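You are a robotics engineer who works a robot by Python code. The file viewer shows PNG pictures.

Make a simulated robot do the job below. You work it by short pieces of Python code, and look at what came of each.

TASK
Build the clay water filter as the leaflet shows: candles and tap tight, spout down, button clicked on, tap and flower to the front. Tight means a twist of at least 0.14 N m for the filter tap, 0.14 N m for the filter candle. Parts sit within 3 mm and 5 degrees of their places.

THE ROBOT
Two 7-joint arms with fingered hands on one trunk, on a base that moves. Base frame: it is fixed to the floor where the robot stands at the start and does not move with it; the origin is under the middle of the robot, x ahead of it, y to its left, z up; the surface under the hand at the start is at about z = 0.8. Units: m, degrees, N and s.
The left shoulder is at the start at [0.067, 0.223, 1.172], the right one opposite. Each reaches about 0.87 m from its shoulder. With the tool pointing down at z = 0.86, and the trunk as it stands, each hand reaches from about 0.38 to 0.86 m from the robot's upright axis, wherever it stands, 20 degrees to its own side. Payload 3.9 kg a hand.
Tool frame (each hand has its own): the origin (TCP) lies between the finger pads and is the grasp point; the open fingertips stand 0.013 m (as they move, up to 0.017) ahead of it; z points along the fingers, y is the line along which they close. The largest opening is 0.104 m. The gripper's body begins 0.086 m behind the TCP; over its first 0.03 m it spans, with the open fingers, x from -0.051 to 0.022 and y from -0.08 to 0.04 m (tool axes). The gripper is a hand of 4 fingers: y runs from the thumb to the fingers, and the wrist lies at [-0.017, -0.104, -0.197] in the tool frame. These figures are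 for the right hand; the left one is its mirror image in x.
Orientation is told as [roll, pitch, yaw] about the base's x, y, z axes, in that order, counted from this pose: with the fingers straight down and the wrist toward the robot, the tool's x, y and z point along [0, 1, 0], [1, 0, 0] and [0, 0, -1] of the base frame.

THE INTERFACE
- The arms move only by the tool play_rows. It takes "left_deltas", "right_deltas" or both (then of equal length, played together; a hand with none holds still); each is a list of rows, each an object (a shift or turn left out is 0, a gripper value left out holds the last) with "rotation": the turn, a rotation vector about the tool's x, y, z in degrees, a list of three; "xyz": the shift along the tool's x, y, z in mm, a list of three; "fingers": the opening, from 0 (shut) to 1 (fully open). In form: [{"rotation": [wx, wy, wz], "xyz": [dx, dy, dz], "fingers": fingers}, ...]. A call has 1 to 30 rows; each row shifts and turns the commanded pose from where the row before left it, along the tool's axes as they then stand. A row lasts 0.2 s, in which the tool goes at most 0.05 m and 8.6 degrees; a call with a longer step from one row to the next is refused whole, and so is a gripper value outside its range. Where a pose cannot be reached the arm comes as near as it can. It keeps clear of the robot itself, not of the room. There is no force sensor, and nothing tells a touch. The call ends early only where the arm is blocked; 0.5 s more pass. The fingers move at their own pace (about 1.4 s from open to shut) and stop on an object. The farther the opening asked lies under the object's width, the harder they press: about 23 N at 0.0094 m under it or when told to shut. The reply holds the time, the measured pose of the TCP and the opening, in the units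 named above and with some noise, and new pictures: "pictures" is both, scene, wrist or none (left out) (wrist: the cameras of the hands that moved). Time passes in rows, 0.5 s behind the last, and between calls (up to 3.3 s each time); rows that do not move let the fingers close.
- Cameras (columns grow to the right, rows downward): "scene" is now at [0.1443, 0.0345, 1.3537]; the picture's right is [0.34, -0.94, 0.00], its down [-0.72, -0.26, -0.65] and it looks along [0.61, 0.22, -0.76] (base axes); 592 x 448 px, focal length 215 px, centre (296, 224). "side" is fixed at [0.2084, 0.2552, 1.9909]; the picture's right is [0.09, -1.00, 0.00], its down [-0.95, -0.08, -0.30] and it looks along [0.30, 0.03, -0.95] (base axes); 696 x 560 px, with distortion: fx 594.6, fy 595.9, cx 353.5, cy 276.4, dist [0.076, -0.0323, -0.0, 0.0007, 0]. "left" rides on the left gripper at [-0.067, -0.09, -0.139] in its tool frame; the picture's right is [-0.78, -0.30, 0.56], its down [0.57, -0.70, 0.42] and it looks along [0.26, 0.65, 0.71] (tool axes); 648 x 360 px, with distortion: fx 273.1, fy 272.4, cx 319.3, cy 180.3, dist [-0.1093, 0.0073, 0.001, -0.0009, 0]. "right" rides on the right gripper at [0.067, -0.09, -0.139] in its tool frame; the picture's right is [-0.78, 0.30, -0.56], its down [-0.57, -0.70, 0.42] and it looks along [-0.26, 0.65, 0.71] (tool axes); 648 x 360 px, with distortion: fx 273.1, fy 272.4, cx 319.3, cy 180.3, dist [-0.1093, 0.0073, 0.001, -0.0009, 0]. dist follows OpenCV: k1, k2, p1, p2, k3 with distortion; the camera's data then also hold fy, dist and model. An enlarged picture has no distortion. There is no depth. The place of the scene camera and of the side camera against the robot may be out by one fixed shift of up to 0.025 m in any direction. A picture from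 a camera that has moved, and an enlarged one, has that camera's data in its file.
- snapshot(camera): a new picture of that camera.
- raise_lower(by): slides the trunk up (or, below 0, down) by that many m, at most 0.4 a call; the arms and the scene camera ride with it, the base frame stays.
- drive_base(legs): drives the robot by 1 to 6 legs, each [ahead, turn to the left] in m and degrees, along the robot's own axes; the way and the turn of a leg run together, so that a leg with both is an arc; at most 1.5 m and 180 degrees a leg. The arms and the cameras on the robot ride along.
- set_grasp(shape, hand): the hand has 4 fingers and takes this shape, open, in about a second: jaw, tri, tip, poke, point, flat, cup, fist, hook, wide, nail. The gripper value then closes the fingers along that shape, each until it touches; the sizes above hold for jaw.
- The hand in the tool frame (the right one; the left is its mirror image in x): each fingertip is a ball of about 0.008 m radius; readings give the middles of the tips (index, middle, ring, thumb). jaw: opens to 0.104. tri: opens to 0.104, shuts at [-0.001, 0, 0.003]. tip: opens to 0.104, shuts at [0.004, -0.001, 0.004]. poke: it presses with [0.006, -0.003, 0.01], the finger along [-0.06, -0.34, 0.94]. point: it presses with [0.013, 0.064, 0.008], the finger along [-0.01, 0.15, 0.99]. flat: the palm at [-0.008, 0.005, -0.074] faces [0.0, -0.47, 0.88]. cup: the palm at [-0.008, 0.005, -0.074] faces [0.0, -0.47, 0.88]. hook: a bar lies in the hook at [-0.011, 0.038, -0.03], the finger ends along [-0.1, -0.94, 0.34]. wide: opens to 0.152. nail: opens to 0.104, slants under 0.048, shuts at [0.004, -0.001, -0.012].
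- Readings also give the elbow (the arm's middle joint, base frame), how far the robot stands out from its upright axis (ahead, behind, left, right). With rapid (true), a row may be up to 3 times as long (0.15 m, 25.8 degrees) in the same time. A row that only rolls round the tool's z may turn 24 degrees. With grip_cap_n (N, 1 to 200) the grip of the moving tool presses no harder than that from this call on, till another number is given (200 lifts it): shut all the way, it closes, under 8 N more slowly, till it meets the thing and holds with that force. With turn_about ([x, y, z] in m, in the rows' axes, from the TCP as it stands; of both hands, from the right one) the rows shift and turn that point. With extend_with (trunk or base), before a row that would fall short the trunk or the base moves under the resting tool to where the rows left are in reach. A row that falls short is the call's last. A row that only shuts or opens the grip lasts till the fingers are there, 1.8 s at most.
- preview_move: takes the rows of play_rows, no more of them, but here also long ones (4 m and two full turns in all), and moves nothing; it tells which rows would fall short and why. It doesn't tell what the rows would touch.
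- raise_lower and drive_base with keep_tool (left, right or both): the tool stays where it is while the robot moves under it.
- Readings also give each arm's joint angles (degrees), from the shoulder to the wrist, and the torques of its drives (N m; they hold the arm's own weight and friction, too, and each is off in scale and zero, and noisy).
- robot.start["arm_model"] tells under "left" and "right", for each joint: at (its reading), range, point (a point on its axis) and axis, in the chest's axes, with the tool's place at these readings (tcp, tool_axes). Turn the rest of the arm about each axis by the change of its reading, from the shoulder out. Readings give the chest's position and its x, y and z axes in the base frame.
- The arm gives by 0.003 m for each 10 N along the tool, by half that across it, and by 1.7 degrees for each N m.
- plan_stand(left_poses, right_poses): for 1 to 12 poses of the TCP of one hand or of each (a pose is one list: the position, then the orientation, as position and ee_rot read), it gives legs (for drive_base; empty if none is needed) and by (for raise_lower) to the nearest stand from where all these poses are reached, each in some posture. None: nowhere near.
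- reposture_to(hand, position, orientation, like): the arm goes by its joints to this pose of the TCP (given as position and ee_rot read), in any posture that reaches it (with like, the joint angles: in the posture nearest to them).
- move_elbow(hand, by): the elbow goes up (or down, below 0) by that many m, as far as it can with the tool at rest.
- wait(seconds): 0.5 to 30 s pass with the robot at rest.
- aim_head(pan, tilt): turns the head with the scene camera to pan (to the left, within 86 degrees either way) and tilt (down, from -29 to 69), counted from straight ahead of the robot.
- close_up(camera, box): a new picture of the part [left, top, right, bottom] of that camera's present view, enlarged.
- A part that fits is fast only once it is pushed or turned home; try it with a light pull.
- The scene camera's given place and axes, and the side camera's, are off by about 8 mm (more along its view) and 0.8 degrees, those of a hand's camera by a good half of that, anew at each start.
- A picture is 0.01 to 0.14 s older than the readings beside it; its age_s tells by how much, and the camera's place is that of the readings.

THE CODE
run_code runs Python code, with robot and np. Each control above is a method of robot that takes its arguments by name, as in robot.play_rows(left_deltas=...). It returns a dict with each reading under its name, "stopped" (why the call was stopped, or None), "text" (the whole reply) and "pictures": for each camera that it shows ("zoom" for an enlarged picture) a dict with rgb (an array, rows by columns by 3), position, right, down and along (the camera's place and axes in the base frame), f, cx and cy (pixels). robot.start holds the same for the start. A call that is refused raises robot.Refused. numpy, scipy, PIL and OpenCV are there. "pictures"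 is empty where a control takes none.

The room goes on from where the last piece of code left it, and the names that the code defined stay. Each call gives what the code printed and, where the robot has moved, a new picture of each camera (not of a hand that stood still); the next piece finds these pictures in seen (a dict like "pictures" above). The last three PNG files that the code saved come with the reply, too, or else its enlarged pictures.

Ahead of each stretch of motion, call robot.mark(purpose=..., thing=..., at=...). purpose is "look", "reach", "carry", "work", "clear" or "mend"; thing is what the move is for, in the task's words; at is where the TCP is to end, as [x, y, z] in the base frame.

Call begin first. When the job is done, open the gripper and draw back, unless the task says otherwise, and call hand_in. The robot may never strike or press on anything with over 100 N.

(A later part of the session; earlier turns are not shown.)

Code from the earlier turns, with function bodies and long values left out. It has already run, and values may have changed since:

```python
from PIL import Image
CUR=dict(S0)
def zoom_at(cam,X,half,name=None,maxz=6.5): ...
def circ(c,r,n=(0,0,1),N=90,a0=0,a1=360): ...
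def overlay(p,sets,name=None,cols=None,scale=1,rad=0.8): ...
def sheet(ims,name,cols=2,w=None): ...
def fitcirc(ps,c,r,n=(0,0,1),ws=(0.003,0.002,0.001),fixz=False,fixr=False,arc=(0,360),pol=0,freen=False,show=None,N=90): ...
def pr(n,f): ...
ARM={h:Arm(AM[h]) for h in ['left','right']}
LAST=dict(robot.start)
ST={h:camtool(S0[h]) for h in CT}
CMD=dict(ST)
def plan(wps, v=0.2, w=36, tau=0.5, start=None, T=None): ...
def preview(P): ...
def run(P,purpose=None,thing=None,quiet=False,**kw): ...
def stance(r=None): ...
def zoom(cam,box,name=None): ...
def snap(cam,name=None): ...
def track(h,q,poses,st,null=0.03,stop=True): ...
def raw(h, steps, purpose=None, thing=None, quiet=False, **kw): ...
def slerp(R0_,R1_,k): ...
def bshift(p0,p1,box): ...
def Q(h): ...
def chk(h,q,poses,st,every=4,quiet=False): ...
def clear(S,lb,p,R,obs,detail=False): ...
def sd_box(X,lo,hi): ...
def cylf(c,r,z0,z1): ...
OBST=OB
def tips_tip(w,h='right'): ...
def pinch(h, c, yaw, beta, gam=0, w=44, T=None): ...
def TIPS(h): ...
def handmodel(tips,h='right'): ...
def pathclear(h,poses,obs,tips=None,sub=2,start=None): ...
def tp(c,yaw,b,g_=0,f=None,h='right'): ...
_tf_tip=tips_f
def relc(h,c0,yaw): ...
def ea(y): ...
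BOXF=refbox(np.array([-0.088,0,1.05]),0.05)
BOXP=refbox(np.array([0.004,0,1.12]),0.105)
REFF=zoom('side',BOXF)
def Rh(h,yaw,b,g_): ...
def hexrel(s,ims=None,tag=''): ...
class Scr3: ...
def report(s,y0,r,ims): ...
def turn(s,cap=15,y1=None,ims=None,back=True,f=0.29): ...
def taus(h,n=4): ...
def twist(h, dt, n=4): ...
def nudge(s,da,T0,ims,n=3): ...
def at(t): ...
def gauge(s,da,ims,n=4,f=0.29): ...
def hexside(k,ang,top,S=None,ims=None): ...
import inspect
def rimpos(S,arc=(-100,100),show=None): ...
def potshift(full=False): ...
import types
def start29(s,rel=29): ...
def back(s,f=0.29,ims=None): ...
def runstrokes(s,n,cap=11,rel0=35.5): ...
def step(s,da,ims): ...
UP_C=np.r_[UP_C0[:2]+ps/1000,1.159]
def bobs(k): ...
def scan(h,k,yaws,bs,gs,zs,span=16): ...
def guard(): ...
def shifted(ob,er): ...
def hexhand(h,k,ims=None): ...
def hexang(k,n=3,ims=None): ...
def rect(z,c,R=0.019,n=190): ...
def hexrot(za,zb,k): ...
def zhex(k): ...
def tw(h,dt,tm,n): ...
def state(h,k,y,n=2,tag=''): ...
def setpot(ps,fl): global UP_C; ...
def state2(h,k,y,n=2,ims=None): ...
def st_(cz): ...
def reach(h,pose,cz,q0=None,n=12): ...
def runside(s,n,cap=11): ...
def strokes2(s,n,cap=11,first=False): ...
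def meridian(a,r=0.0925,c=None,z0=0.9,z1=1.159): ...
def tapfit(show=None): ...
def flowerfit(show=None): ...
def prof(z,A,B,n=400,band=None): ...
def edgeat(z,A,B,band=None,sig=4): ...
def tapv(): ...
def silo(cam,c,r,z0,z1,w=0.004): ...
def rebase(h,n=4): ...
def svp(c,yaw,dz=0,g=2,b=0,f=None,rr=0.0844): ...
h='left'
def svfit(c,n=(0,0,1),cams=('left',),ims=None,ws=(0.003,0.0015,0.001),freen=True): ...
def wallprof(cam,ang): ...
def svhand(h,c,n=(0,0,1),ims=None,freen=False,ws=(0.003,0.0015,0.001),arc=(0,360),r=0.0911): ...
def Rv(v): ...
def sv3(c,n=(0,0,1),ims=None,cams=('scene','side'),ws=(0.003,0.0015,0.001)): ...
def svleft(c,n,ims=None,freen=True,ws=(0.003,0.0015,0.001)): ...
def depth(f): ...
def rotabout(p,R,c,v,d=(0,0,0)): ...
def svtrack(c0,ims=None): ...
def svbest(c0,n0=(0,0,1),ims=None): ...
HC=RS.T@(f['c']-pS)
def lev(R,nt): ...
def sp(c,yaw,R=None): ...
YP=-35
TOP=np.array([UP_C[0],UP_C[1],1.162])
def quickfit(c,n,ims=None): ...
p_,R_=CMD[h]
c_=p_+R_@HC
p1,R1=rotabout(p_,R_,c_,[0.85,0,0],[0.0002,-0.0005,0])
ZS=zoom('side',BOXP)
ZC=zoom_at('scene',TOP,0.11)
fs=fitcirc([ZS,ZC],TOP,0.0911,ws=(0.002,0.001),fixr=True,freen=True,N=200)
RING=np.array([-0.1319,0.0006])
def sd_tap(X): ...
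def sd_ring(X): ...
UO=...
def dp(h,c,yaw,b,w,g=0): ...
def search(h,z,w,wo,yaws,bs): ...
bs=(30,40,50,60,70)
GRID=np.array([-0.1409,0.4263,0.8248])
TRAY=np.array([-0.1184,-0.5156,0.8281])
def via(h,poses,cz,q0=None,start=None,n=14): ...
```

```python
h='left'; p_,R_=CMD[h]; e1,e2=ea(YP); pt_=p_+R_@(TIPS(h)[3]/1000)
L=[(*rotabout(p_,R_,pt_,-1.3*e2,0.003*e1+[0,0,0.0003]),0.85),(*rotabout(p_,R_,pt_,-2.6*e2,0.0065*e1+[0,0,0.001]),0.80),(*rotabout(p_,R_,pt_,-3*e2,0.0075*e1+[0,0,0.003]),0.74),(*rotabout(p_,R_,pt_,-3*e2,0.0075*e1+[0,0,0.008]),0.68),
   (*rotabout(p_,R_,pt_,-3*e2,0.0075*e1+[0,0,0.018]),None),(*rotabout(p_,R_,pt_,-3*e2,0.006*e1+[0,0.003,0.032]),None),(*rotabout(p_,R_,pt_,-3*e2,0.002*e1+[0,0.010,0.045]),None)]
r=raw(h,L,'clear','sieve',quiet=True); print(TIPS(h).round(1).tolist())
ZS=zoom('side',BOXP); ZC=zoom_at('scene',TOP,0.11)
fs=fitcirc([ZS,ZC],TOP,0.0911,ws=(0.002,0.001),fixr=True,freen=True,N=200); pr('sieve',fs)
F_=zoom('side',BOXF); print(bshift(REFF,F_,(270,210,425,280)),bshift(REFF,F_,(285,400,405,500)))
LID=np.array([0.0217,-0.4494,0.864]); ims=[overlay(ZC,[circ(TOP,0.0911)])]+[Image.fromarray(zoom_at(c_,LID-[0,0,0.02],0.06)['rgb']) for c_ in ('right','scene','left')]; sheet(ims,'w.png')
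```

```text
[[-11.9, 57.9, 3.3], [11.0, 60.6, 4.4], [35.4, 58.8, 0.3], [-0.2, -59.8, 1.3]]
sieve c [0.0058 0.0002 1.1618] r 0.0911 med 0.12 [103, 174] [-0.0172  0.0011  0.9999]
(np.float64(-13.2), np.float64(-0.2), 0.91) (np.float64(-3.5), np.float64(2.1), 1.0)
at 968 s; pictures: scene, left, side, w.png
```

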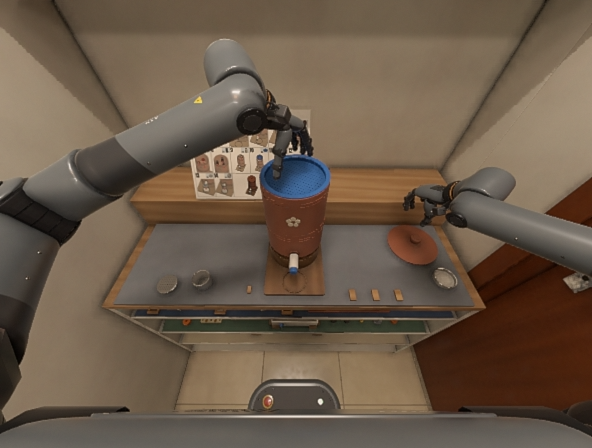

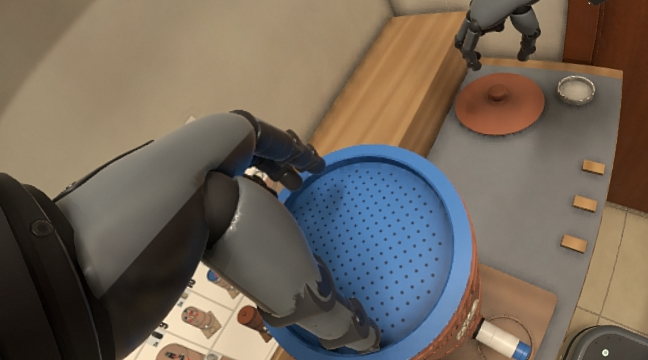

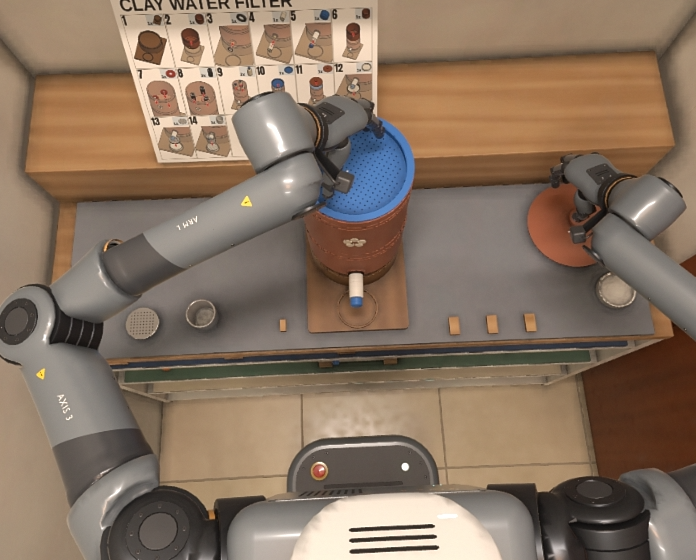

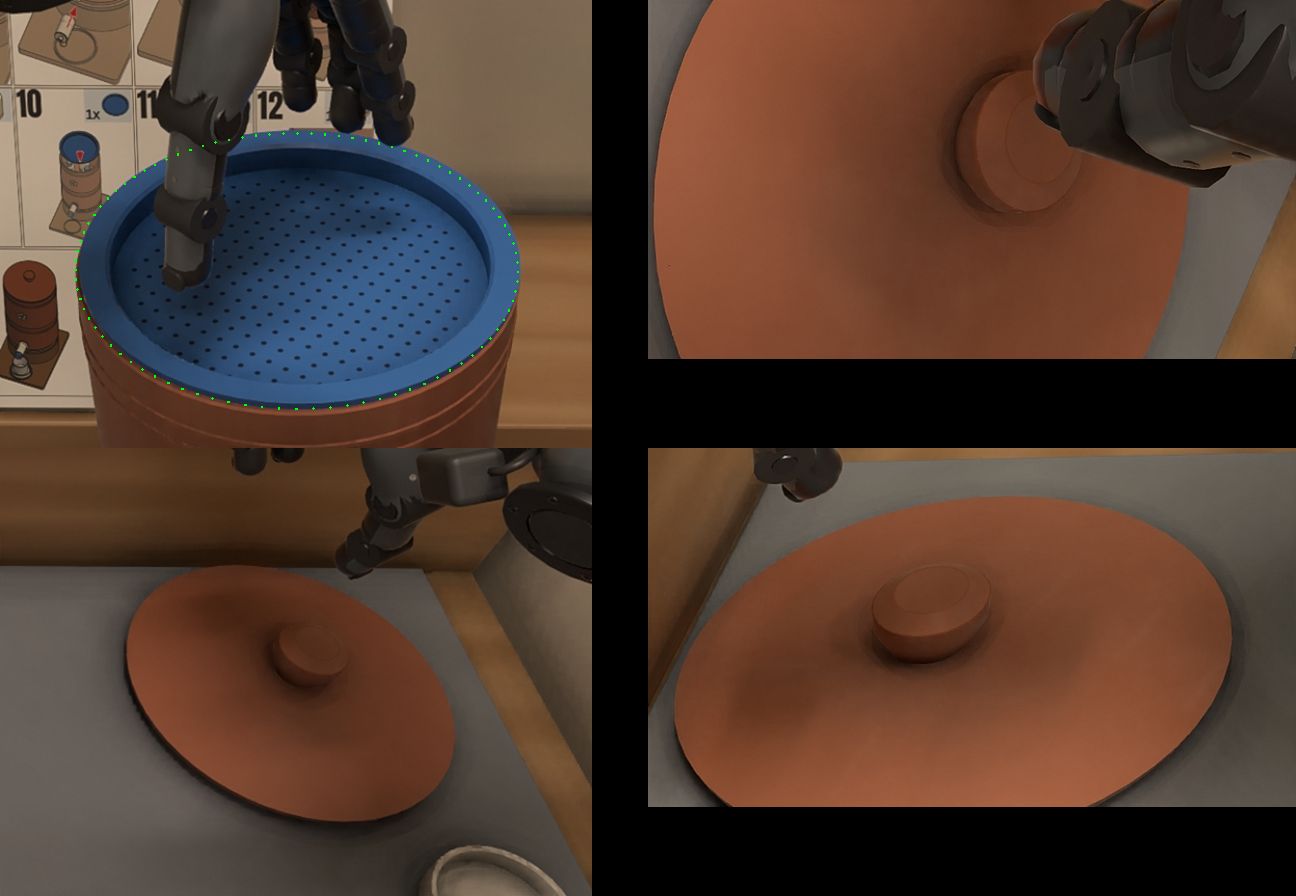

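```python
CUR['side']=snap('side')
ps_=[zoom_at(c_,LID-[0,0,0.035],0.11) for c_ in ('right','scene','left','side')]
fl_=fitcirc(ps_,np.array([0.0217,-0.4494,0.824]),0.093,ws=(0.005,0.003,0.0015,0.001),N=150); pr('lid edge',fl_)
pk=[zoom_at(c_,LID-[0,0,0.01],0.03,maxz=7) for c_ in ('right','scene','left')]
fk=fitcirc(pk,np.r_[fl_['c'][:2],0.859],0.018,ws=(0.003,0.0015,0.001),N=90); pr('knob wide',fk)
ft=fitcirc(pk,np.r_[fl_['c'][:2],0.864],0.0115,ws=(0.002,0.001),N=90); pr('knob top',ft)
sheet([overlay(p_,[circ(fl_['c'],fl_['r'])]) for p_ in ps_[1:3]]+[overlay(p_,[circ(fk['c'],fk['r']),circ(ft['c'],ft['r'],N=40)]) for p_ in pk],'w.png')
```

```text
lid edge c [ 0.0257 -0.4522  0.8249] r 0.0920 med 0.25 [108, 150, 134, 94] 
Traceback (most recent call last):
  File "code12", line 29, in fitcirc
    Es=[edges(p,c,r,n,w,arc=(arc[i] if isinstance(arc,list) else arc),pol=pol,N=N) for i,p in enumerate(ps)]
        ~~~~~^^^^^^^^^^^^^^^^^^^^^^^^^^^^^^^^^^^^^^^^^^^^^^^^^^^^^^^^^^^^^^^^^^^^^
  File "code12", line 8, in edges
    P0=circ(c,r,n,N,*arc); uv=proj(p,P0); u2=proj(p,circ(c,r,n,N,arc[0]+.5,arc[1]+.5)); uo=proj(p,circ(c,r+0.001,n,N,*arc))
                              ~~~~^^^^^^
  File "code8", line 23, in proj
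    R,t=pose(p,corr); Y=(np.asarray(X,float).reshape(-1,3)-t)@R
        ~~~~^^^^^^^^
  File "code58", line 7, in pose
    if '_pk' not in p: p['_pk']=pk(p)
                                ~~^^^
TypeError: 'list' object is not callable
at 974 s; pictures: 2478_zoom.png, 2479_zoom.png, 2480_zoom.png
```

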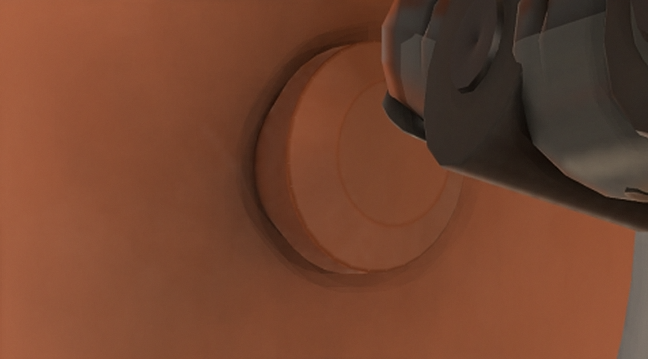

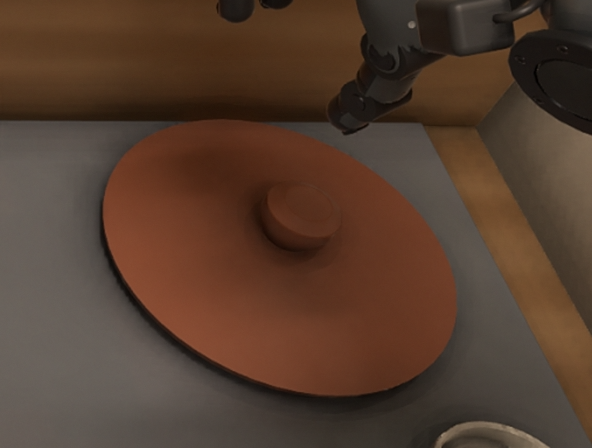

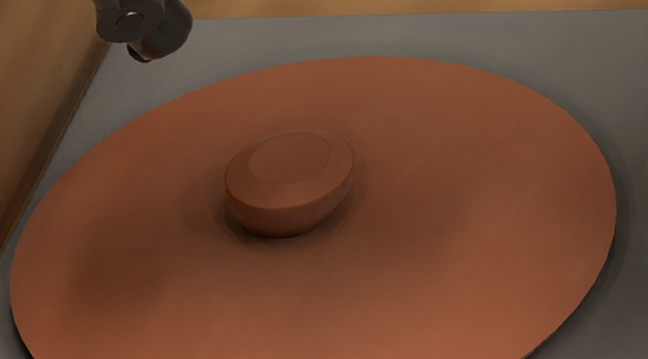

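```python
import linecache,ast
pks=pk
hits=[]
for k_,v_ in linecache.cache.items():
    if k_.startswith('code') and len(v_)>2:
        src=''.join(v_[2])
        if 'def pk(' in src: hits.append((int(k_[4:]),src))
print([x[0] for x in hits])
def restore(name):
    H=sorted((int(k_[4:]),''.join(v_[2])) for k_,v_ in linecache.cache.items() if k_.startswith('code') and k_[4:].isdigit() and len(v_)>2 and 'def %s('%name in ''.join(v_[2]))
    for n_,src in H[::-1]:
        for node in ast.parse(src).body:
            if isinstance(node,ast.FunctionDef) and node.name==name: code=ast.get_source_segment(src,node); print(n_,code); exec(code,globals()); return
restore('pk')
FUNCS={k_:v_ for k_,v_ in globals().items() if isinstance(v_,types.FunctionType)}; print(sorted(FUNCS))
```

```text
[58, 324]
58 def pk(p): return (p['cam'],)+tuple(np.round(p['position'],4))+tuple(np.round(p['along'],4))
['B2W', 'Cn', 'Q', 'R2rpy', 'Rdown', 'Rh', 'Rpa', 'Rrim', 'Rs', 'Rv', 'Rx', 'Ry', 'Rz', 'Rzy', 'TF', 'TIPS', 'W2B', 'W_', '_hm', '_tf_tip', 'about', 'add', 'addR', 'addS', 'after', 'align', 'allik', 'arcmap', 'arcrows', 'at', 'atz', 'axial', 'ba', 'back', 'back_steps', 'backrows', 'basis', 'bigba', 'bobs', 'both', 'bpose', 'branchik', 'brentq', 'bright', 'bshift', 'btn_look', 'btn_model', 'btn_zoom', 'camR', 'campose', 'camtool', 'cand_pts', 'candle_meas', 'candle_model', 'candobs', 'caps', 'carry_poses', 'cdist', 'chk', 'circ', 'circ3', 'circ_from', 'circ_search', 'clear', 'close2', 'cm2', 'cmeas', 'cmodel', 'collect', 'cont', 'cp', 'crankpose', 'cres', 'crescent', 'ct', 'ct_add', 'cycle', 'cyl', 'cyl_edges', 'cyl_off', 'cylf', 'cylres', 'deltas', 'depth', 'desc', 'descend', 'dirv', 'disc', 'dp', 'drawhand', 'ea', 'edgeat', 'edges', 'enh', 'enh2', 'fb', 'fchain', 'fit_candle', 'fit_hex', 'fit_sleeve',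 'fit_washer', 'fitcirc', 'fitcyl', 'fitlying', 'fitrim', 'fkb', 'flowerfit', 'fn', 'front', 'fwd_steps', 'gauge', 'gaussian_filter', 'gi', 'go', 'grid', 'grip', 'guard', 'handgap', 'handmodel', 'handshot', 'hc_', 'held', 'heldclear', 'hexang', 'hexdraw', 'hexfit', 'hexhand', 'hexmodel', 'hexpts', 'hexrel', 'hexrot', 'hexside', 'hexview', 'hl', 'hobs', 'hp', 'hp_', 'hpose', 'hq', 'hr', 'inpot', 'insert', 'lab', 'least_squares', 'lev', 'line', 'lm', 'look', 'look_in', 'lowmodel', 'map_coordinates', 'meas', 'meridian', 'mv2', 'norm_xy', 'nudge', 'oncyl', 'onz', 'overlay', 'pathclear', 'peg_lateral', 'pegpos', 'pinch', 'pk', 'plan', 'planerad', 'pose', 'pot', 'potobs', 'potof', 'potshift', 'potshift_old', 'pr', 'preview', 'prof', 'proj', 'pv', 'pz', 'quickfit', 'raw', 'ray', 'raydist', 'rd_tool', 'reach', 'rebase', 'rect', 'refbox', 'refit', 'relc', 'report', 'repost', 'restore', 'resync', 'rigid', 'rim2', 'rimpos', 'rimpose', 'rollR', 'rot_to', 'rotabout', 'rotvec', 'rows_of', 'rpy2R', 'run', 'runside', 'runstrokes', 'save', 'scan', 'sd_axcyl', 'sd_box', 'sd_cyl', 'sd_ring', 'sd_tap', 'sd_wall', 'seam', 'seam_z', 'search', 'seq', 'setpot', 'sheet', 'shifted', 'showc', 'silo', 'simdrive', 'sleeve_meas', 'slerp', 'slipshot', 'snap', 'sp', 'spout_angle', 'spout_look', 'spout_sheet', 'st_', 'stance', 'start29', 'state', 'state2', 'stem_model', 'step', 'stroke', 'strokeposes', 'strokes2', 'stubm', 'stubref', 'sv3', 'svbest', 'svfit', 'svhand', 'svleft', 'svp', 'svtrack', 'table', 'tapR', 'tap_depth', 'tap_look', 'tap_now', 'tap_pose', 'tapfit', 'tapmodel', 'tapv', 'taus', 'tipO', 'tipT', 'tipcirc', 'tips_f', 'tips_hex', 'tips_tip', 'tips_tri', 'tips_trif', 'tipsw', 'tochest', 'tool', 'torq', 'tp', 'tp2', 'track', 'traj', 'trajA', 'tri', 'trunk', 'turn', 'turnposes', 'tw', 'twist',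 'un', 'v', 'via', 'virt', 'vis', 'visible', 'walk', 'wallprof', 'washer_meas', 'washer_meas2', 'without', 'wrench', 'wristdist', 'zhex', 'zoom', 'zoom_at']
at 974 s; pictures: none, as the robot has not moved
```

```python
KEEP=[k_ for k_ in FUNCS if k_ not in ('v','fn','un','at','pot','hl','hr','hq','gi','fb','lm','ct','ba','add','front','meas','look')]
_g0=guard
def guard():
    _g0(); bad=[k_ for k_ in KEEP if not callable(globals()[k_])]
    for k_ in bad: globals()[k_]=FUNCS[k_]
    if bad: print('restored',bad)
fk=fitcirc(pks,np.r_[fl_['c'][:2],0.857],0.018,ws=(0.003,0.0015,0.001),N=90); pr('knob wide',fk)
ft=fitcirc(pks,np.r_[fk['c'][:2],fk['c'][2]+0.004],0.011,ws=(0.002,0.001),N=90); pr('knob top',ft)
for p_ in ps_: pr(p_['cam'],fitcirc([p_],fl_['c'],0.092,ws=(0.002,0.001),N=150,fixz=True,fixr=True))
sheet([overlay(p_,[circ(fl_['c'],fl_['r'])]) for p_ in ps_[1:3]]+[overlay(p_,[circ(fk['c'],fk['r']),circ(ft['c'],ft['r'],N=40)]) for p_ in pks],'w.png')
```

```text
knob wide c [ 0.0259 -0.4521  0.8614] r 0.0184 med 0.27 [76, 78, 73] 
knob top c [ 0.0256 -0.4523  0.8664] r 0.0118 med 0.26 [71, 69, 64] 
right c [ 0.0263 -0.4522  0.8249] r 0.0920 med 0.15 [111] 
scene c [ 0.0255 -0.4522  0.8249] r 0.0920 med 0.12 [149] 
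left c [ 0.0264 -0.4533  0.8249] r 0.0920 med 0.01 [150] 
side c [ 0.0256 -0.452   0.8249] r 0.0920 med 0.08 [102]
at 974 s; pictures: w.png
```

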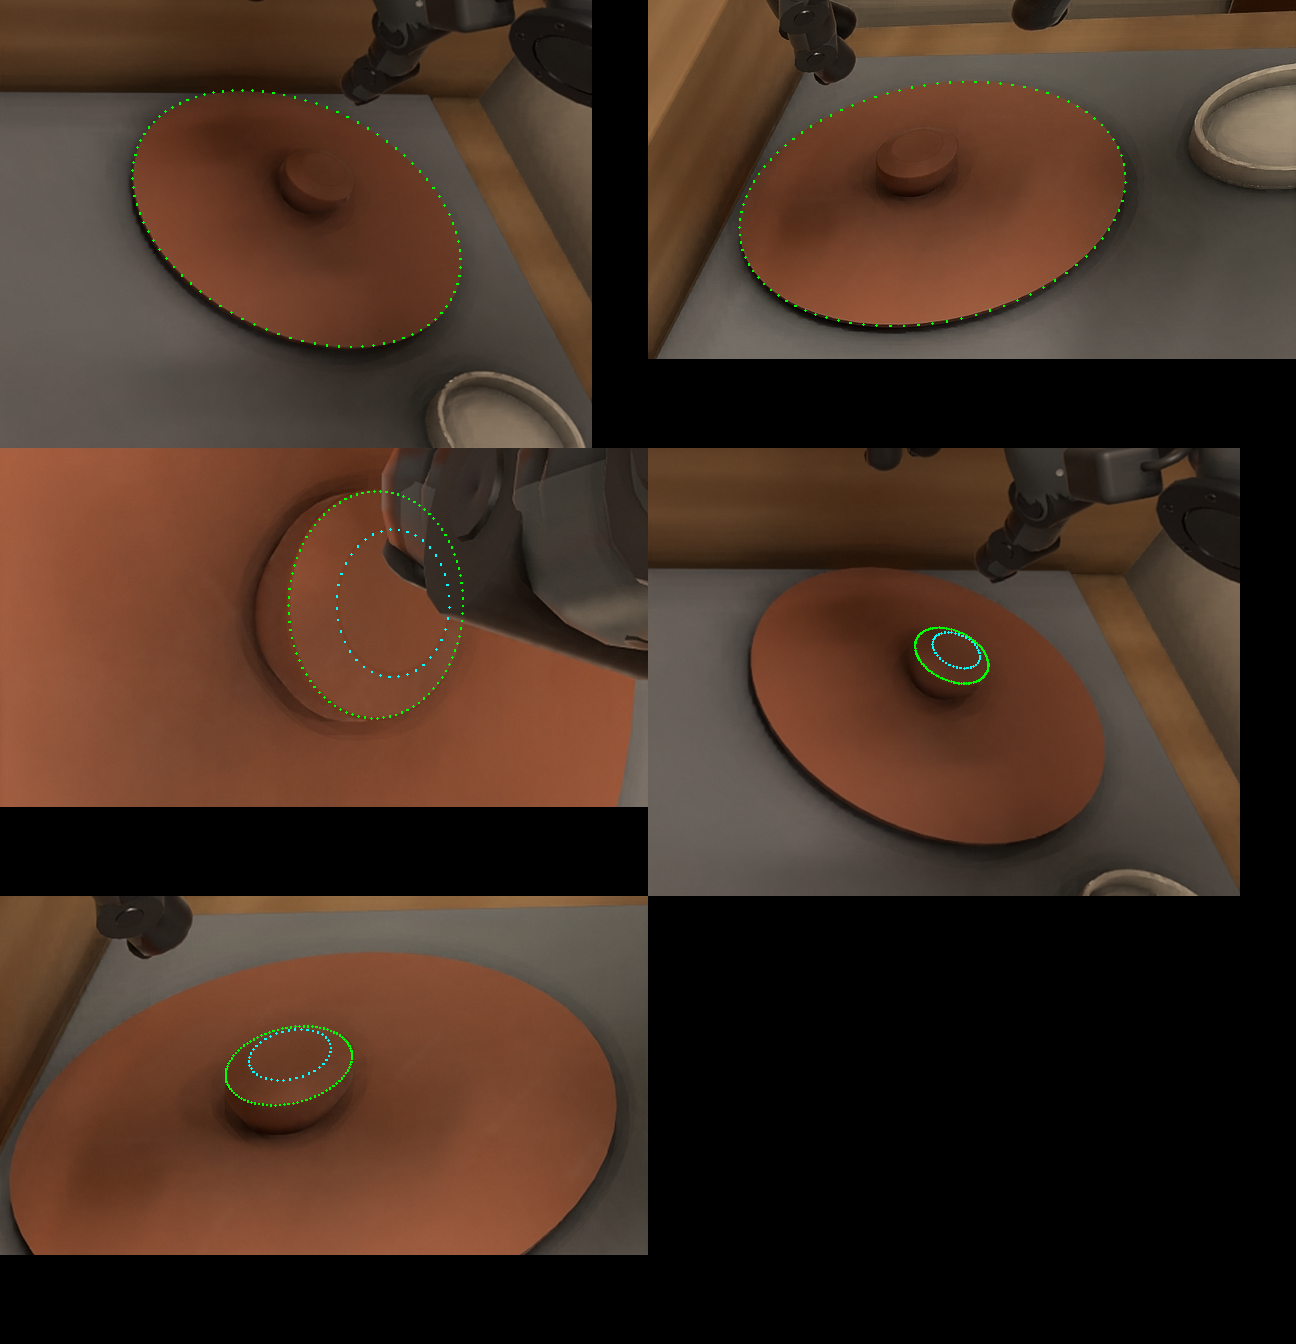

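```python
LID=np.array([0.0258,-0.4522,0.8249]); KN=np.array([0.0259,-0.4521,0.8545]); YL=8
ERR=np.array([-0.0004,0.001,0.0008]); ck=KN-ERR
pl,Rl=CMD['left']
WL=[(pl+[-0.02,0.10,0.0],slerp(Rl,dp('left',pl,-30,10,63)[1],0.7)),dp('left',[-0.04,0.25,1.14],-22,22,63),dp('left',[-0.08,0.36,1.02],-25,42,63),dp('left',[-0.125,0.42,0.925],-35,60,63)]
WR=[tp(ck+[-0.018,0.055,0.125],13,4,0)[:2],tp(ck+[-0.008,0.025,0.085],10,2,0)[:2],tp(ck+[0,0.003,0.05],YL,0,0)[:2],tp(ck+[0,0,0.028],YL,0,0)[:2]]
P=plan({'left':WL,'right':WR},v=[0.2,0.23,0.22,0.16],w=40); P['right']=[(q[0],q[1],0.54) for q in P['right']]
print(len(P['left']),preview(P)); chk('left',Q('left'),P['left'],stance(),every=3); chk('right',Q('right'),P['right'],stance(),every=8)
OBST['wall2']=cylf(UP_C[:2],0.093,0.887,1.163)
ob={k:OBST[k] for k in ('wall2','lwall','shelf','leaf','cup','grid','mat')}
print(pathclear('left',[(q[0],q[1],0.97) for q in P['left']],ob),pathclear('right',P['right'],{k:OBST[k] for k in ('rwall','shelf','knob','tray')})); guard()
sheet([Image.fromarray(CUR['scene']['rgb'])],'w.png')
```

```text
17 every row is in reach
   l 0 [ 64.  50. -47. 114.  66. -75.  39.] e 0.0000 elbow [-0.26  0.38  1.28]
   l 3 [ 58.  65. -45. 126.  60. -77.  43.] e 0.0000 elbow [-0.31  0.44  1.3 ]
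   l 6 [ 45.  82. -47. 135.  44. -73.  47.] e 0.0000 elbow [-0.39  0.48  1.31]
   l 9 [ 28.  92. -53. 136.  15. -63.  53.] e 0.0000 elbow [-0.45  0.5   1.32]
   l 12 [ 12.  92. -60. 126. -21. -56.  64.] e 0.0000 elbow [-0.48  0.51  1.31]
   l 15 [  4.  87. -64. 113. -49. -56.  75.] e 0.0000 elbow [-0.49  0.51  1.28]
   l 16 [  4.  87. -64. 112. -51. -56.  76.] e 0.0000 elbow [-0.49  0.51  1.27]
left worst err 0.0000 margin 7.29
   r 0 [ 26.  84. -44. 110.  56. -40.  28.] e 0.0000 elbow [-0.43 -0.5   1.29]
   r 8 [ 26.  75. -48.  91.  63. -32.  19.] e 0.0000 elbow [-0.41 -0.49  1.24]
   r 16 [ 27.  69. -50.  81.  67. -28.  12.] e 0.0000 elbow [-0.4  -0.48  1.22]
right worst err 0.0000 margin 34.45
(19.5, 'wall2', 'itip', 4) (16.2, 'knob', 'ttip', 16)
at 977 s; pictures: scene, side, w.png
```

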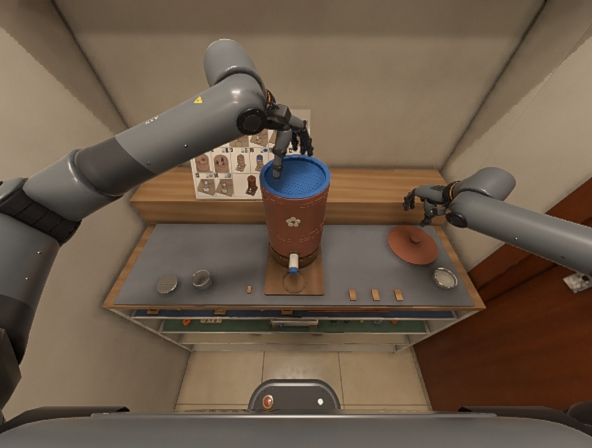

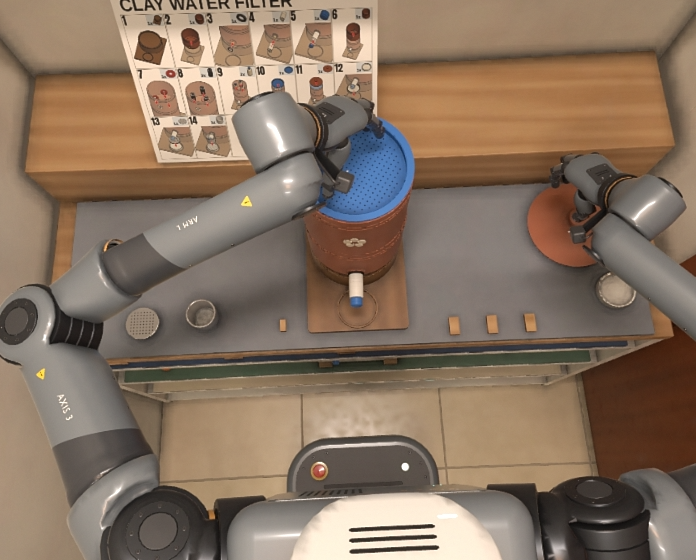

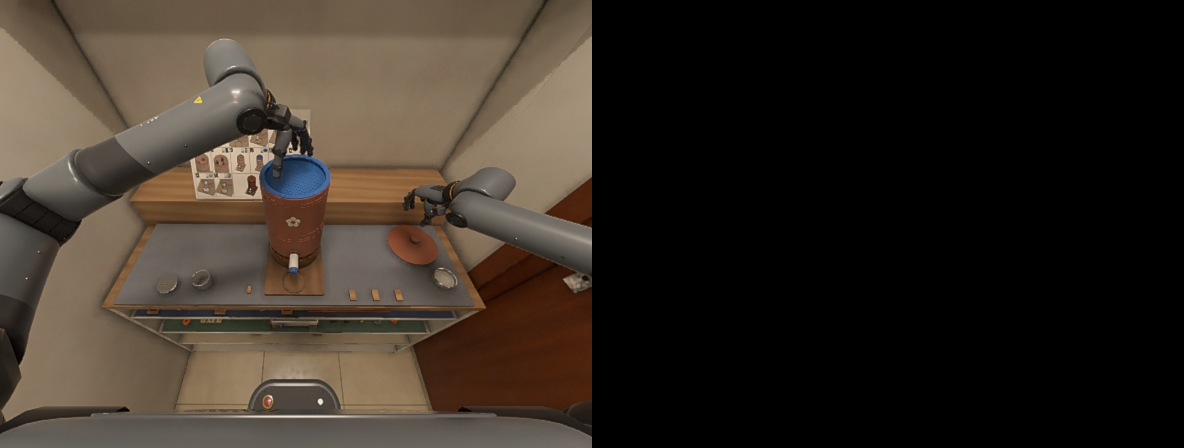

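```python
P={'right':P['right'],'left':P['left']}; run(P,'reach','lid'); h='right'
def knobfit(h,c,ims=None,n=(0,0,1)):
    p_=zoom_at(h,c,0.11); a=fitcirc([p_],c,0.092,n=n,ws=(0.003,0.002,0.001),fixr=True,N=200)
    q_=zoom_at(h,c+np.array(n)*0.036,0.028); b=fitcirc([q_],a['c']+np.array(n)*0.0365,0.0184,n=n,ws=(0.002,0.001),fixr=True,fixz=True,N=90)
    if ims is not None: ims+=[overlay(p_,[circ(a['c'],0.092,n),a['E'][0][1]]),overlay(q_,[circ(b['c'],0.0184,n)])]
    return a,b
ims=[]; a,b=knobfit(h,LID,ims); pr('edge',a); pr('knob',b); relc(h,b['c'],YL); sheet(ims,'w.png')
```

```text
t 981.5 stopped None chest z 1.3176
   left joints allow a turn about the tool's z of [250.0, -170.0]
   right joints allow a turn about the tool's z of [130.0, 0.0]
  right [ 0.0249 -0.4517  0.883 ] z [ 0.018  0.003 -1.   ] y [0.99  0.141 0.018] open 0.0557 | err mm [-2.   0.9 -2. ] deg [ 0.03 -0.01 -0.51]
     q [26.2, 68.6, -49.4, 80.8, 66.4, -27.7, 12.4] elbow [-0.4   -0.474  1.224] tau [14.05, 10.97, 7.65, 1.66, -0.94, 0.55, 0.09]
  left [-0.1261  0.4202  0.9289] z [ 0.509  0.699 -0.503] y [ 0.843 -0.524  0.126] open 0.0975 | err mm [-0.4  0.  -1.7] deg [-0.16  0.08  0.18]
     q [3.7, 85.7, -64.6, 111.5, -50.9, -56.5, 75.3] elbow [-0.49   0.508  1.272] tau [6.24, 9.99, 4.99, 2.68, -0.14, -0.88, 0.12]
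edge c [ 0.026  -0.4525  0.8235] r 0.0920 med 0.03 [149] 
knob c [ 0.0258 -0.4528  0.86  ] r 0.0184 med 0.16 [82] 
    i along 34.9 across 11.1 up 19.5  radial 36.7
    m along 35.0 across -10.0 up 20.2  radial 36.3
    r along -9.2 across -29.6 up 77.1  radial 31.0
    t along -37.0 across 1.1 up 18.3  radial 37.1
at 985 s; pictures: scene, right, left, side, w.png
```

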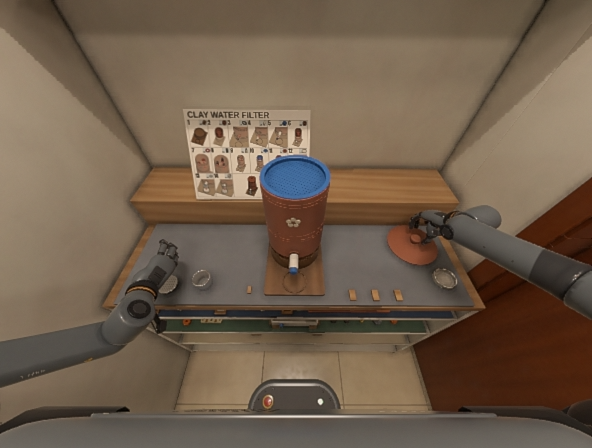

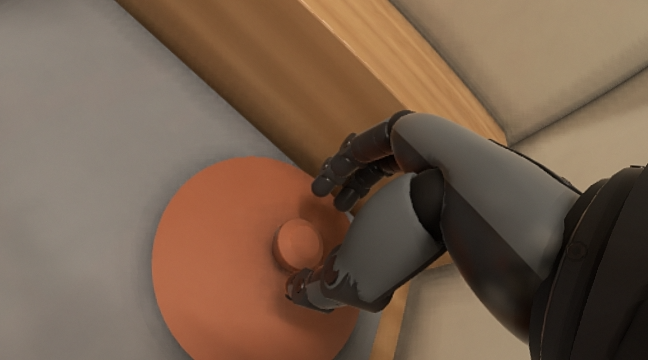

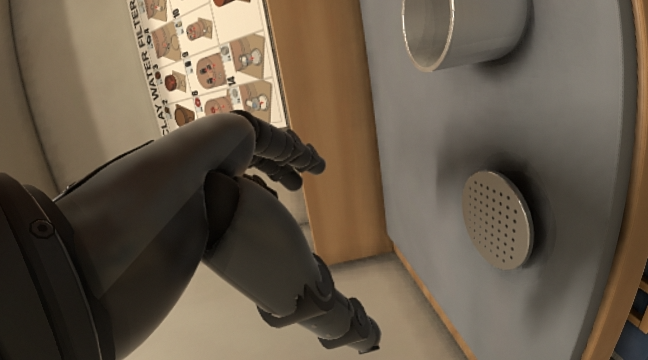

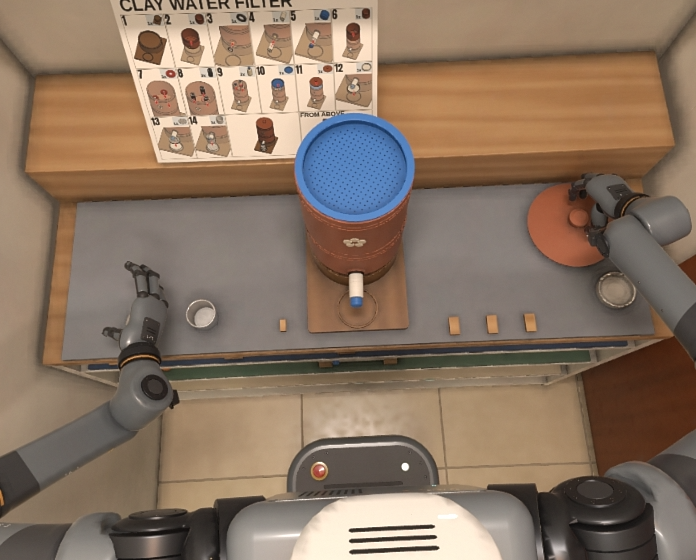

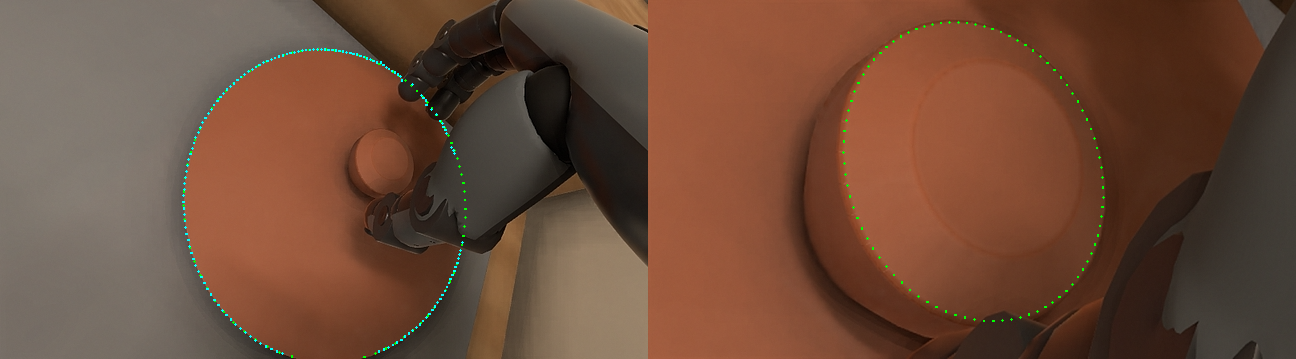

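```python
ZS=zoom('side',[283,104,429,222]); ZC=zoom_at('scene',TOP,0.11)
fo=fitcirc([ZS,ZC],TOP+[0.0015,-0.0008,0],0.0911,ws=(0.002,0.001),N=200,arc=(-100,100),fixr=True); pr('sieve far edge',fo)
fi=fitcirc([ZS,ZC],fo['c'],0.0807,ws=(0.0012,0.0007),N=200); pr('sieve inner',fi); SV=fo['c'].copy()
p_,R_=CMD[h]; e1,e2=ea(YL); pg=p_-0.0007*e2+[0,0,-0.027]
r=raw(h,[(pg+[0,0,z],R_,None) for z in (0.021,0.012,0.004,0.0)]+[(None,None,0.0),(None,None,None)],'reach','lid',quiet=True,grip_cap_n=22)
relc(h,b['c'],YL); print(TIPS(h).round(1).tolist(),LAST['right_opening'],(ST[h][0]-CMD[h][0])*1000)
if LAST['right_opening']>0.024:
    r=raw(h,[(pg+[-0.0002*i,0,z],R_,None) for i,z in enumerate((0.002,0.007,0.014,0.021,0.025))],'carry','lid',quiet=True)
    print(TIPS(h).round(1).tolist(),LAST['right_opening'],(ST[h][0]-CMD[h][0])*1000,LAST['right_joint torques'])
    pp_=[zoom_at(c_,LID+[0,0,0.023],0.11) for c_ in ('right','scene','side')]
    fa=fitcirc(pp_,LID+[0,0,0.022],0.092,ws=(0.005,0.003,0.002,0.001),fixr=True,freen=True,N=200); pr('all',fa)
    fr=fitcirc(pp_[:1],fa['c'],0.092,n=fa['n'],ws=(0.002,0.001),fixr=True,freen=True,N=200); pr('right',fr); relc(h,fr['c']+fr['n']*0.0365,YL)
    sheet([overlay(p_,[circ(fa['c'],0.092,fa['n'])]) for p_ in pp_]+[overlay(ZS,[circ(fo['c'],0.0911),circ(fi['c'],fi['r'])])],'w.png')
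```

```text
sieve far edge c [0.0055 0.0001 1.1632] r 0.0911 med 0.09 [197, 186] 
sieve inner c [0.0055 0.0002 1.1636] r 0.0803 med 0.08 [182, 164] 
    i along 22.3 across 10.8 up -7.0  radial 24.7
    m along 20.6 across -8.7 up -6.6  radial 22.4
    r along -8.9 across -28.1 up 52.3  radial 29.5
    t along -24.8 across 2.5 up -7.0  radial 24.9
[[8.5, 22.7, 3.8], [-11.0, 21.0, 3.3], [-30.1, -7.6, -56.1], [0.4, -24.4, 3.0]] 0.0312 [-1.9894  2.5753 -1.5716]
[[9.1, 22.0, 3.9], [-11.8, 19.6, 3.5], [-29.5, -5.9, -62.9], [0.4, -24.4, 3.0]] 0.0264 [-1.3088  0.699  -1.3419] [16.86, 12.92, 10.58, 2.34, -1.31, 1.14, 0.26]
all c [ 0.0252 -0.4527  0.8488] r 0.0920 med 0.13 [141, 170, 140] [0.0006 0.003  1.    ]
right c [ 0.0254 -0.4529  0.8492] r 0.0920 med 0.03 [141] [ 0.0036 -0.0031  1.    ]
    i along 21.4 across 9.7 up -7.5  radial 23.5
    m along 19.1 across -11.2 up -7.2  radial 22.2
    r along -7.4 across -29.1 up 58.7  radial 30.0
    t along -24.9 across 0.8 up -7.4  radial 24.9
at 997 s; pictures: scene, right, side, w.png
```

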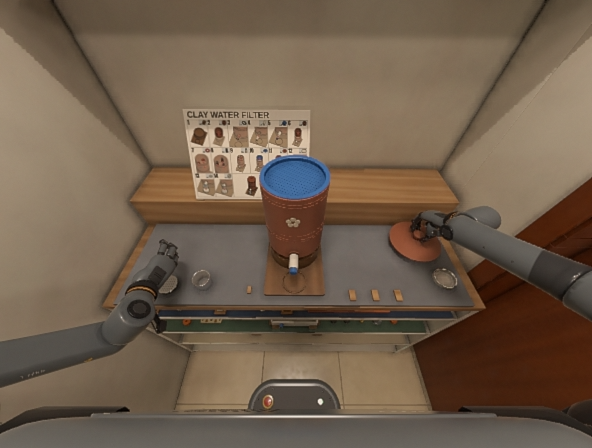

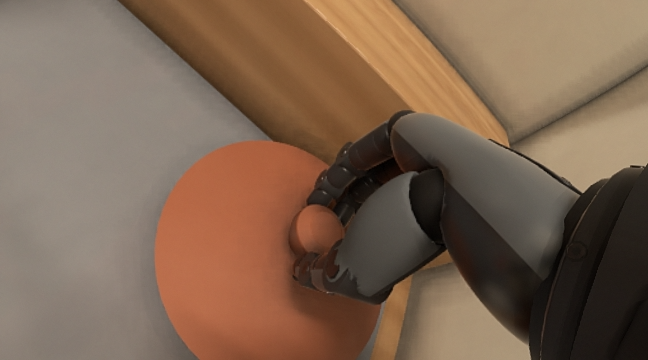

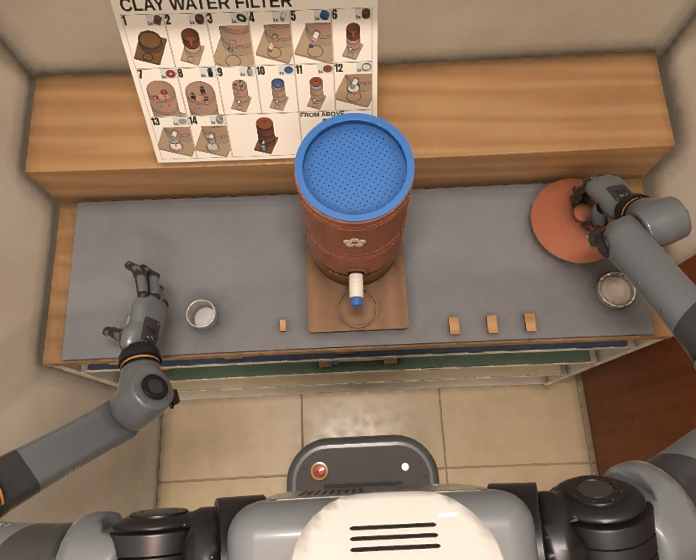

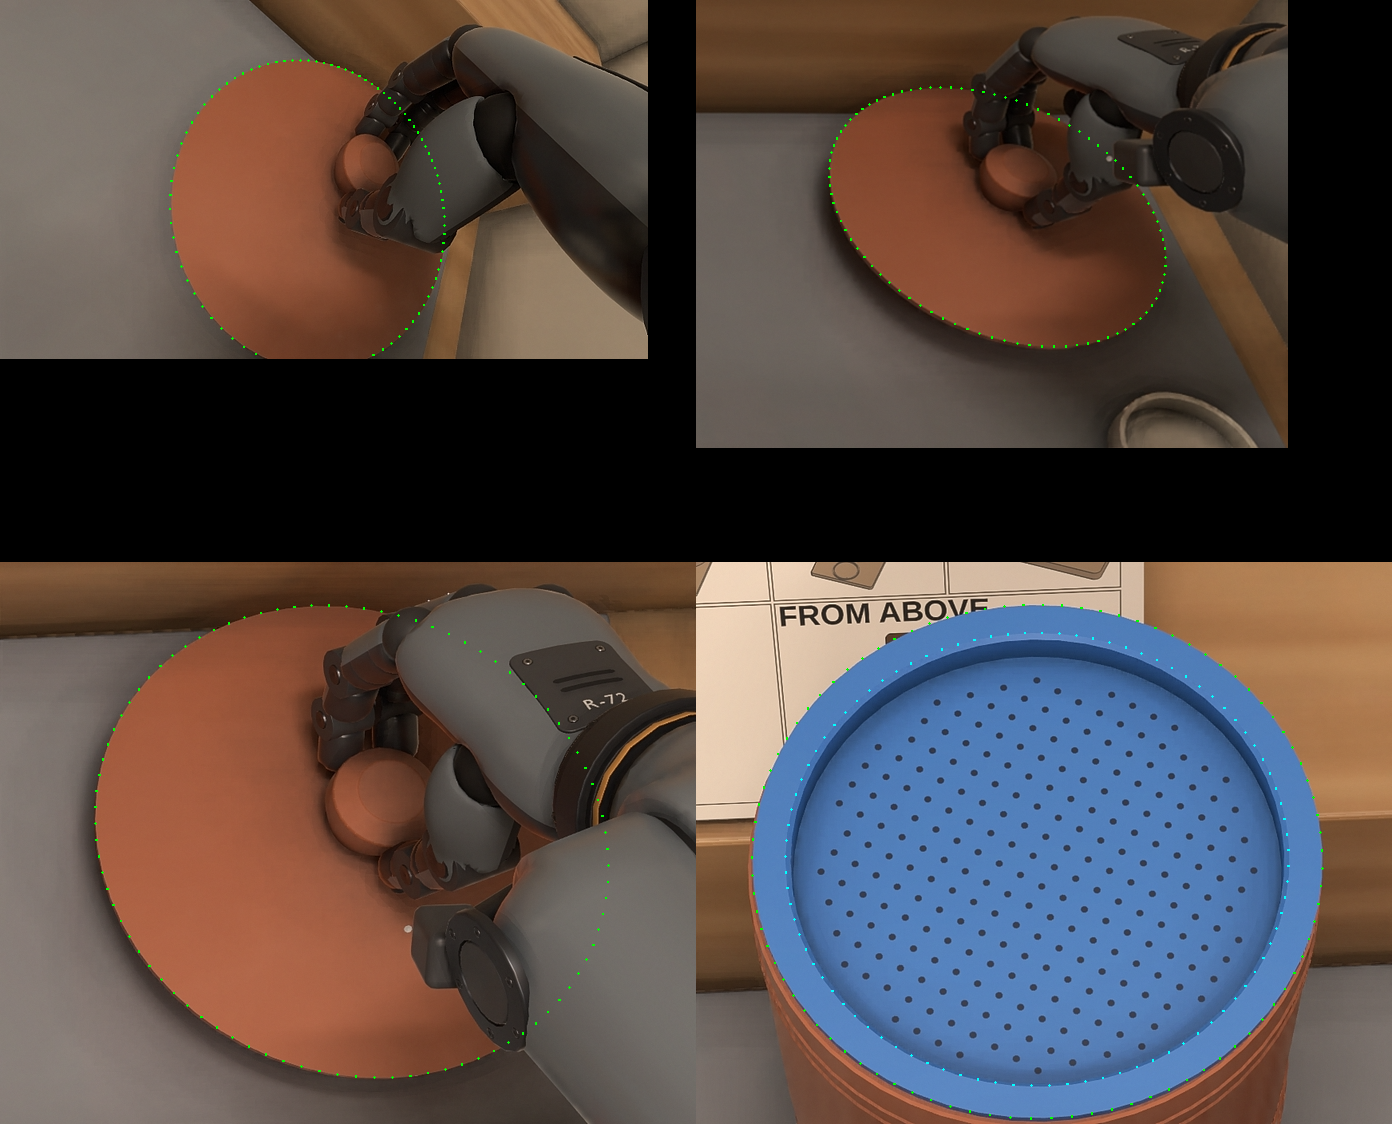

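```python
pS,RS=ST[h]; nn=(fa['n']+fr['n'])/2; nn/=np.linalg.norm(nn); HC=RS.T@((fa['c']+fr['c'])/2-pS); HN=RS.T@nn; RL0=lev(CMD[h][1],HN); c_=CMD[h][0]+CMD[h][1]@HC
TL_=np.array([0.005,0.0005,1.162]); YP=30
W=[sp(c_+[-0.018,0.004,0.035],0),sp([-0.015,-0.40,1.0],3),sp([-0.025,-0.30,1.135],10),sp([-0.02,-0.20,1.205],18),sp([0.0,-0.06,1.207],27),sp(TL_+[0,0,0.027],YP)]
P=plan({h:W},v=[0.08,0.18,0.19,0.18,0.17,0.08],w=30,tau=0.6); pv_=preview(P); print(len(P[h]),pv_); chk(h,Q(h),P[h],stance(),every=5)
ring=np.vstack([circ(np.zeros(3),0.092,N=48),circ(np.array([0,0,-0.013]),0.078,N=48)]); best={}
for i,q in enumerate(P[h]):
    X=q[0]+q[1]@HC+ring
    for k in ('wall2','shelf','rwall','tray'):
        d=OBST[k](X).min()*1000
        if k not in best or d<best[k][0]: best[k]=(round(d,1),i)
print(best); guard()
if pv_=='every row is in reach' and best['wall2'][0]>8:
    run(P,'carry','lid'); print(TIPS(h).round(1).tolist()); pS,RS=ST[h]; c_=pS+RS@HC
    pp_=[zoom_at(cm,c_,0.11) for cm in ('right','scene','side')]
    fr=fitcirc(pp_[:1],c_,0.092,ws=(0.003,0.002,0.001),fixr=True,freen=True,N=200); pr('right',fr)
    fa=fitcirc(pp_[1:],c_,0.092,ws=(0.003,0.002,0.001),fixr=True,freen=True,N=200); pr('fixed',fa)
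    sheet([overlay(p_,[circ(fa['c'],0.092,fa['n']),circ(SV,0.0911)]) for p_ in pp_],'w.png')
```

```text
25 every row is in reach
   r 0 [ 26.  69. -49.  81.  67. -28.  12.] e 0.0000 elbow [-0.4  -0.48  1.22]
   r 5 [ 22.  84. -43. 103.  65. -33.  23.] e 0.0000 elbow [-0.44 -0.51  1.29]
   r 10 [ 31.  95. -33. 122.  77. -49.  28.] e 0.0000 elbow [-0.45 -0.51  1.35]
   r 15 [ 55.  76. -36. 122.  78. -71.  31.] e 0.0000 elbow [-0.35 -0.47  1.32]
   r 20 [ 69.  54. -49. 113.  70. -74.  34.] e 0.0000 elbow [-0.26 -0.39  1.31]
   r 24 [ 72.  49. -53. 110.  68. -73.  35.] e 0.0000 elbow [-0.25 -0.37  1.31]
right worst err 0.0000 margin 20.04
{'wall2': (np.float64(13.0), 24), 'shelf': (np.float64(10.7), 0), 'rwall': (np.float64(104.8), 0), 'tray': (np.float64(38.0), 0)}
t 1005.8 stopped None chest z 1.3156
   right joints allow a turn about the tool's z of [160.0, -120.0]
  right [0.0056 0.0016 1.2224] z [ 0.016  0.013 -1.   ] y [0.785 0.62  0.021] open 0.0264 | err mm [1.1 1.1 0.8] deg [ 0.06 -0.13 -0.31]
     q [71.1, 48.8, -51.3, 110.3, 67.1, -73.7, 35.3] elbow [-0.246 -0.363  1.307] tau [22.49, 4.09, 11.8, 1.44, -1.79, 0.75, 0.19]
[[9.1, 22.0, 3.9], [-11.8, 19.6, 3.5], [-29.5, -5.9, -62.9], [0.4, -24.4, 3.0]]
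right c [0.0064 0.0018 1.1894] r 0.0920 med 0.02 [150] [ 0.0023 -0.004   1.    ]
fixed c [0.0054 0.0013 1.1897] r 0.0920 med 0.09 [174, 130] [ 0.002 -0.003  1.   ]
at 1009 s; pictures: scene, right, side, w.png
```

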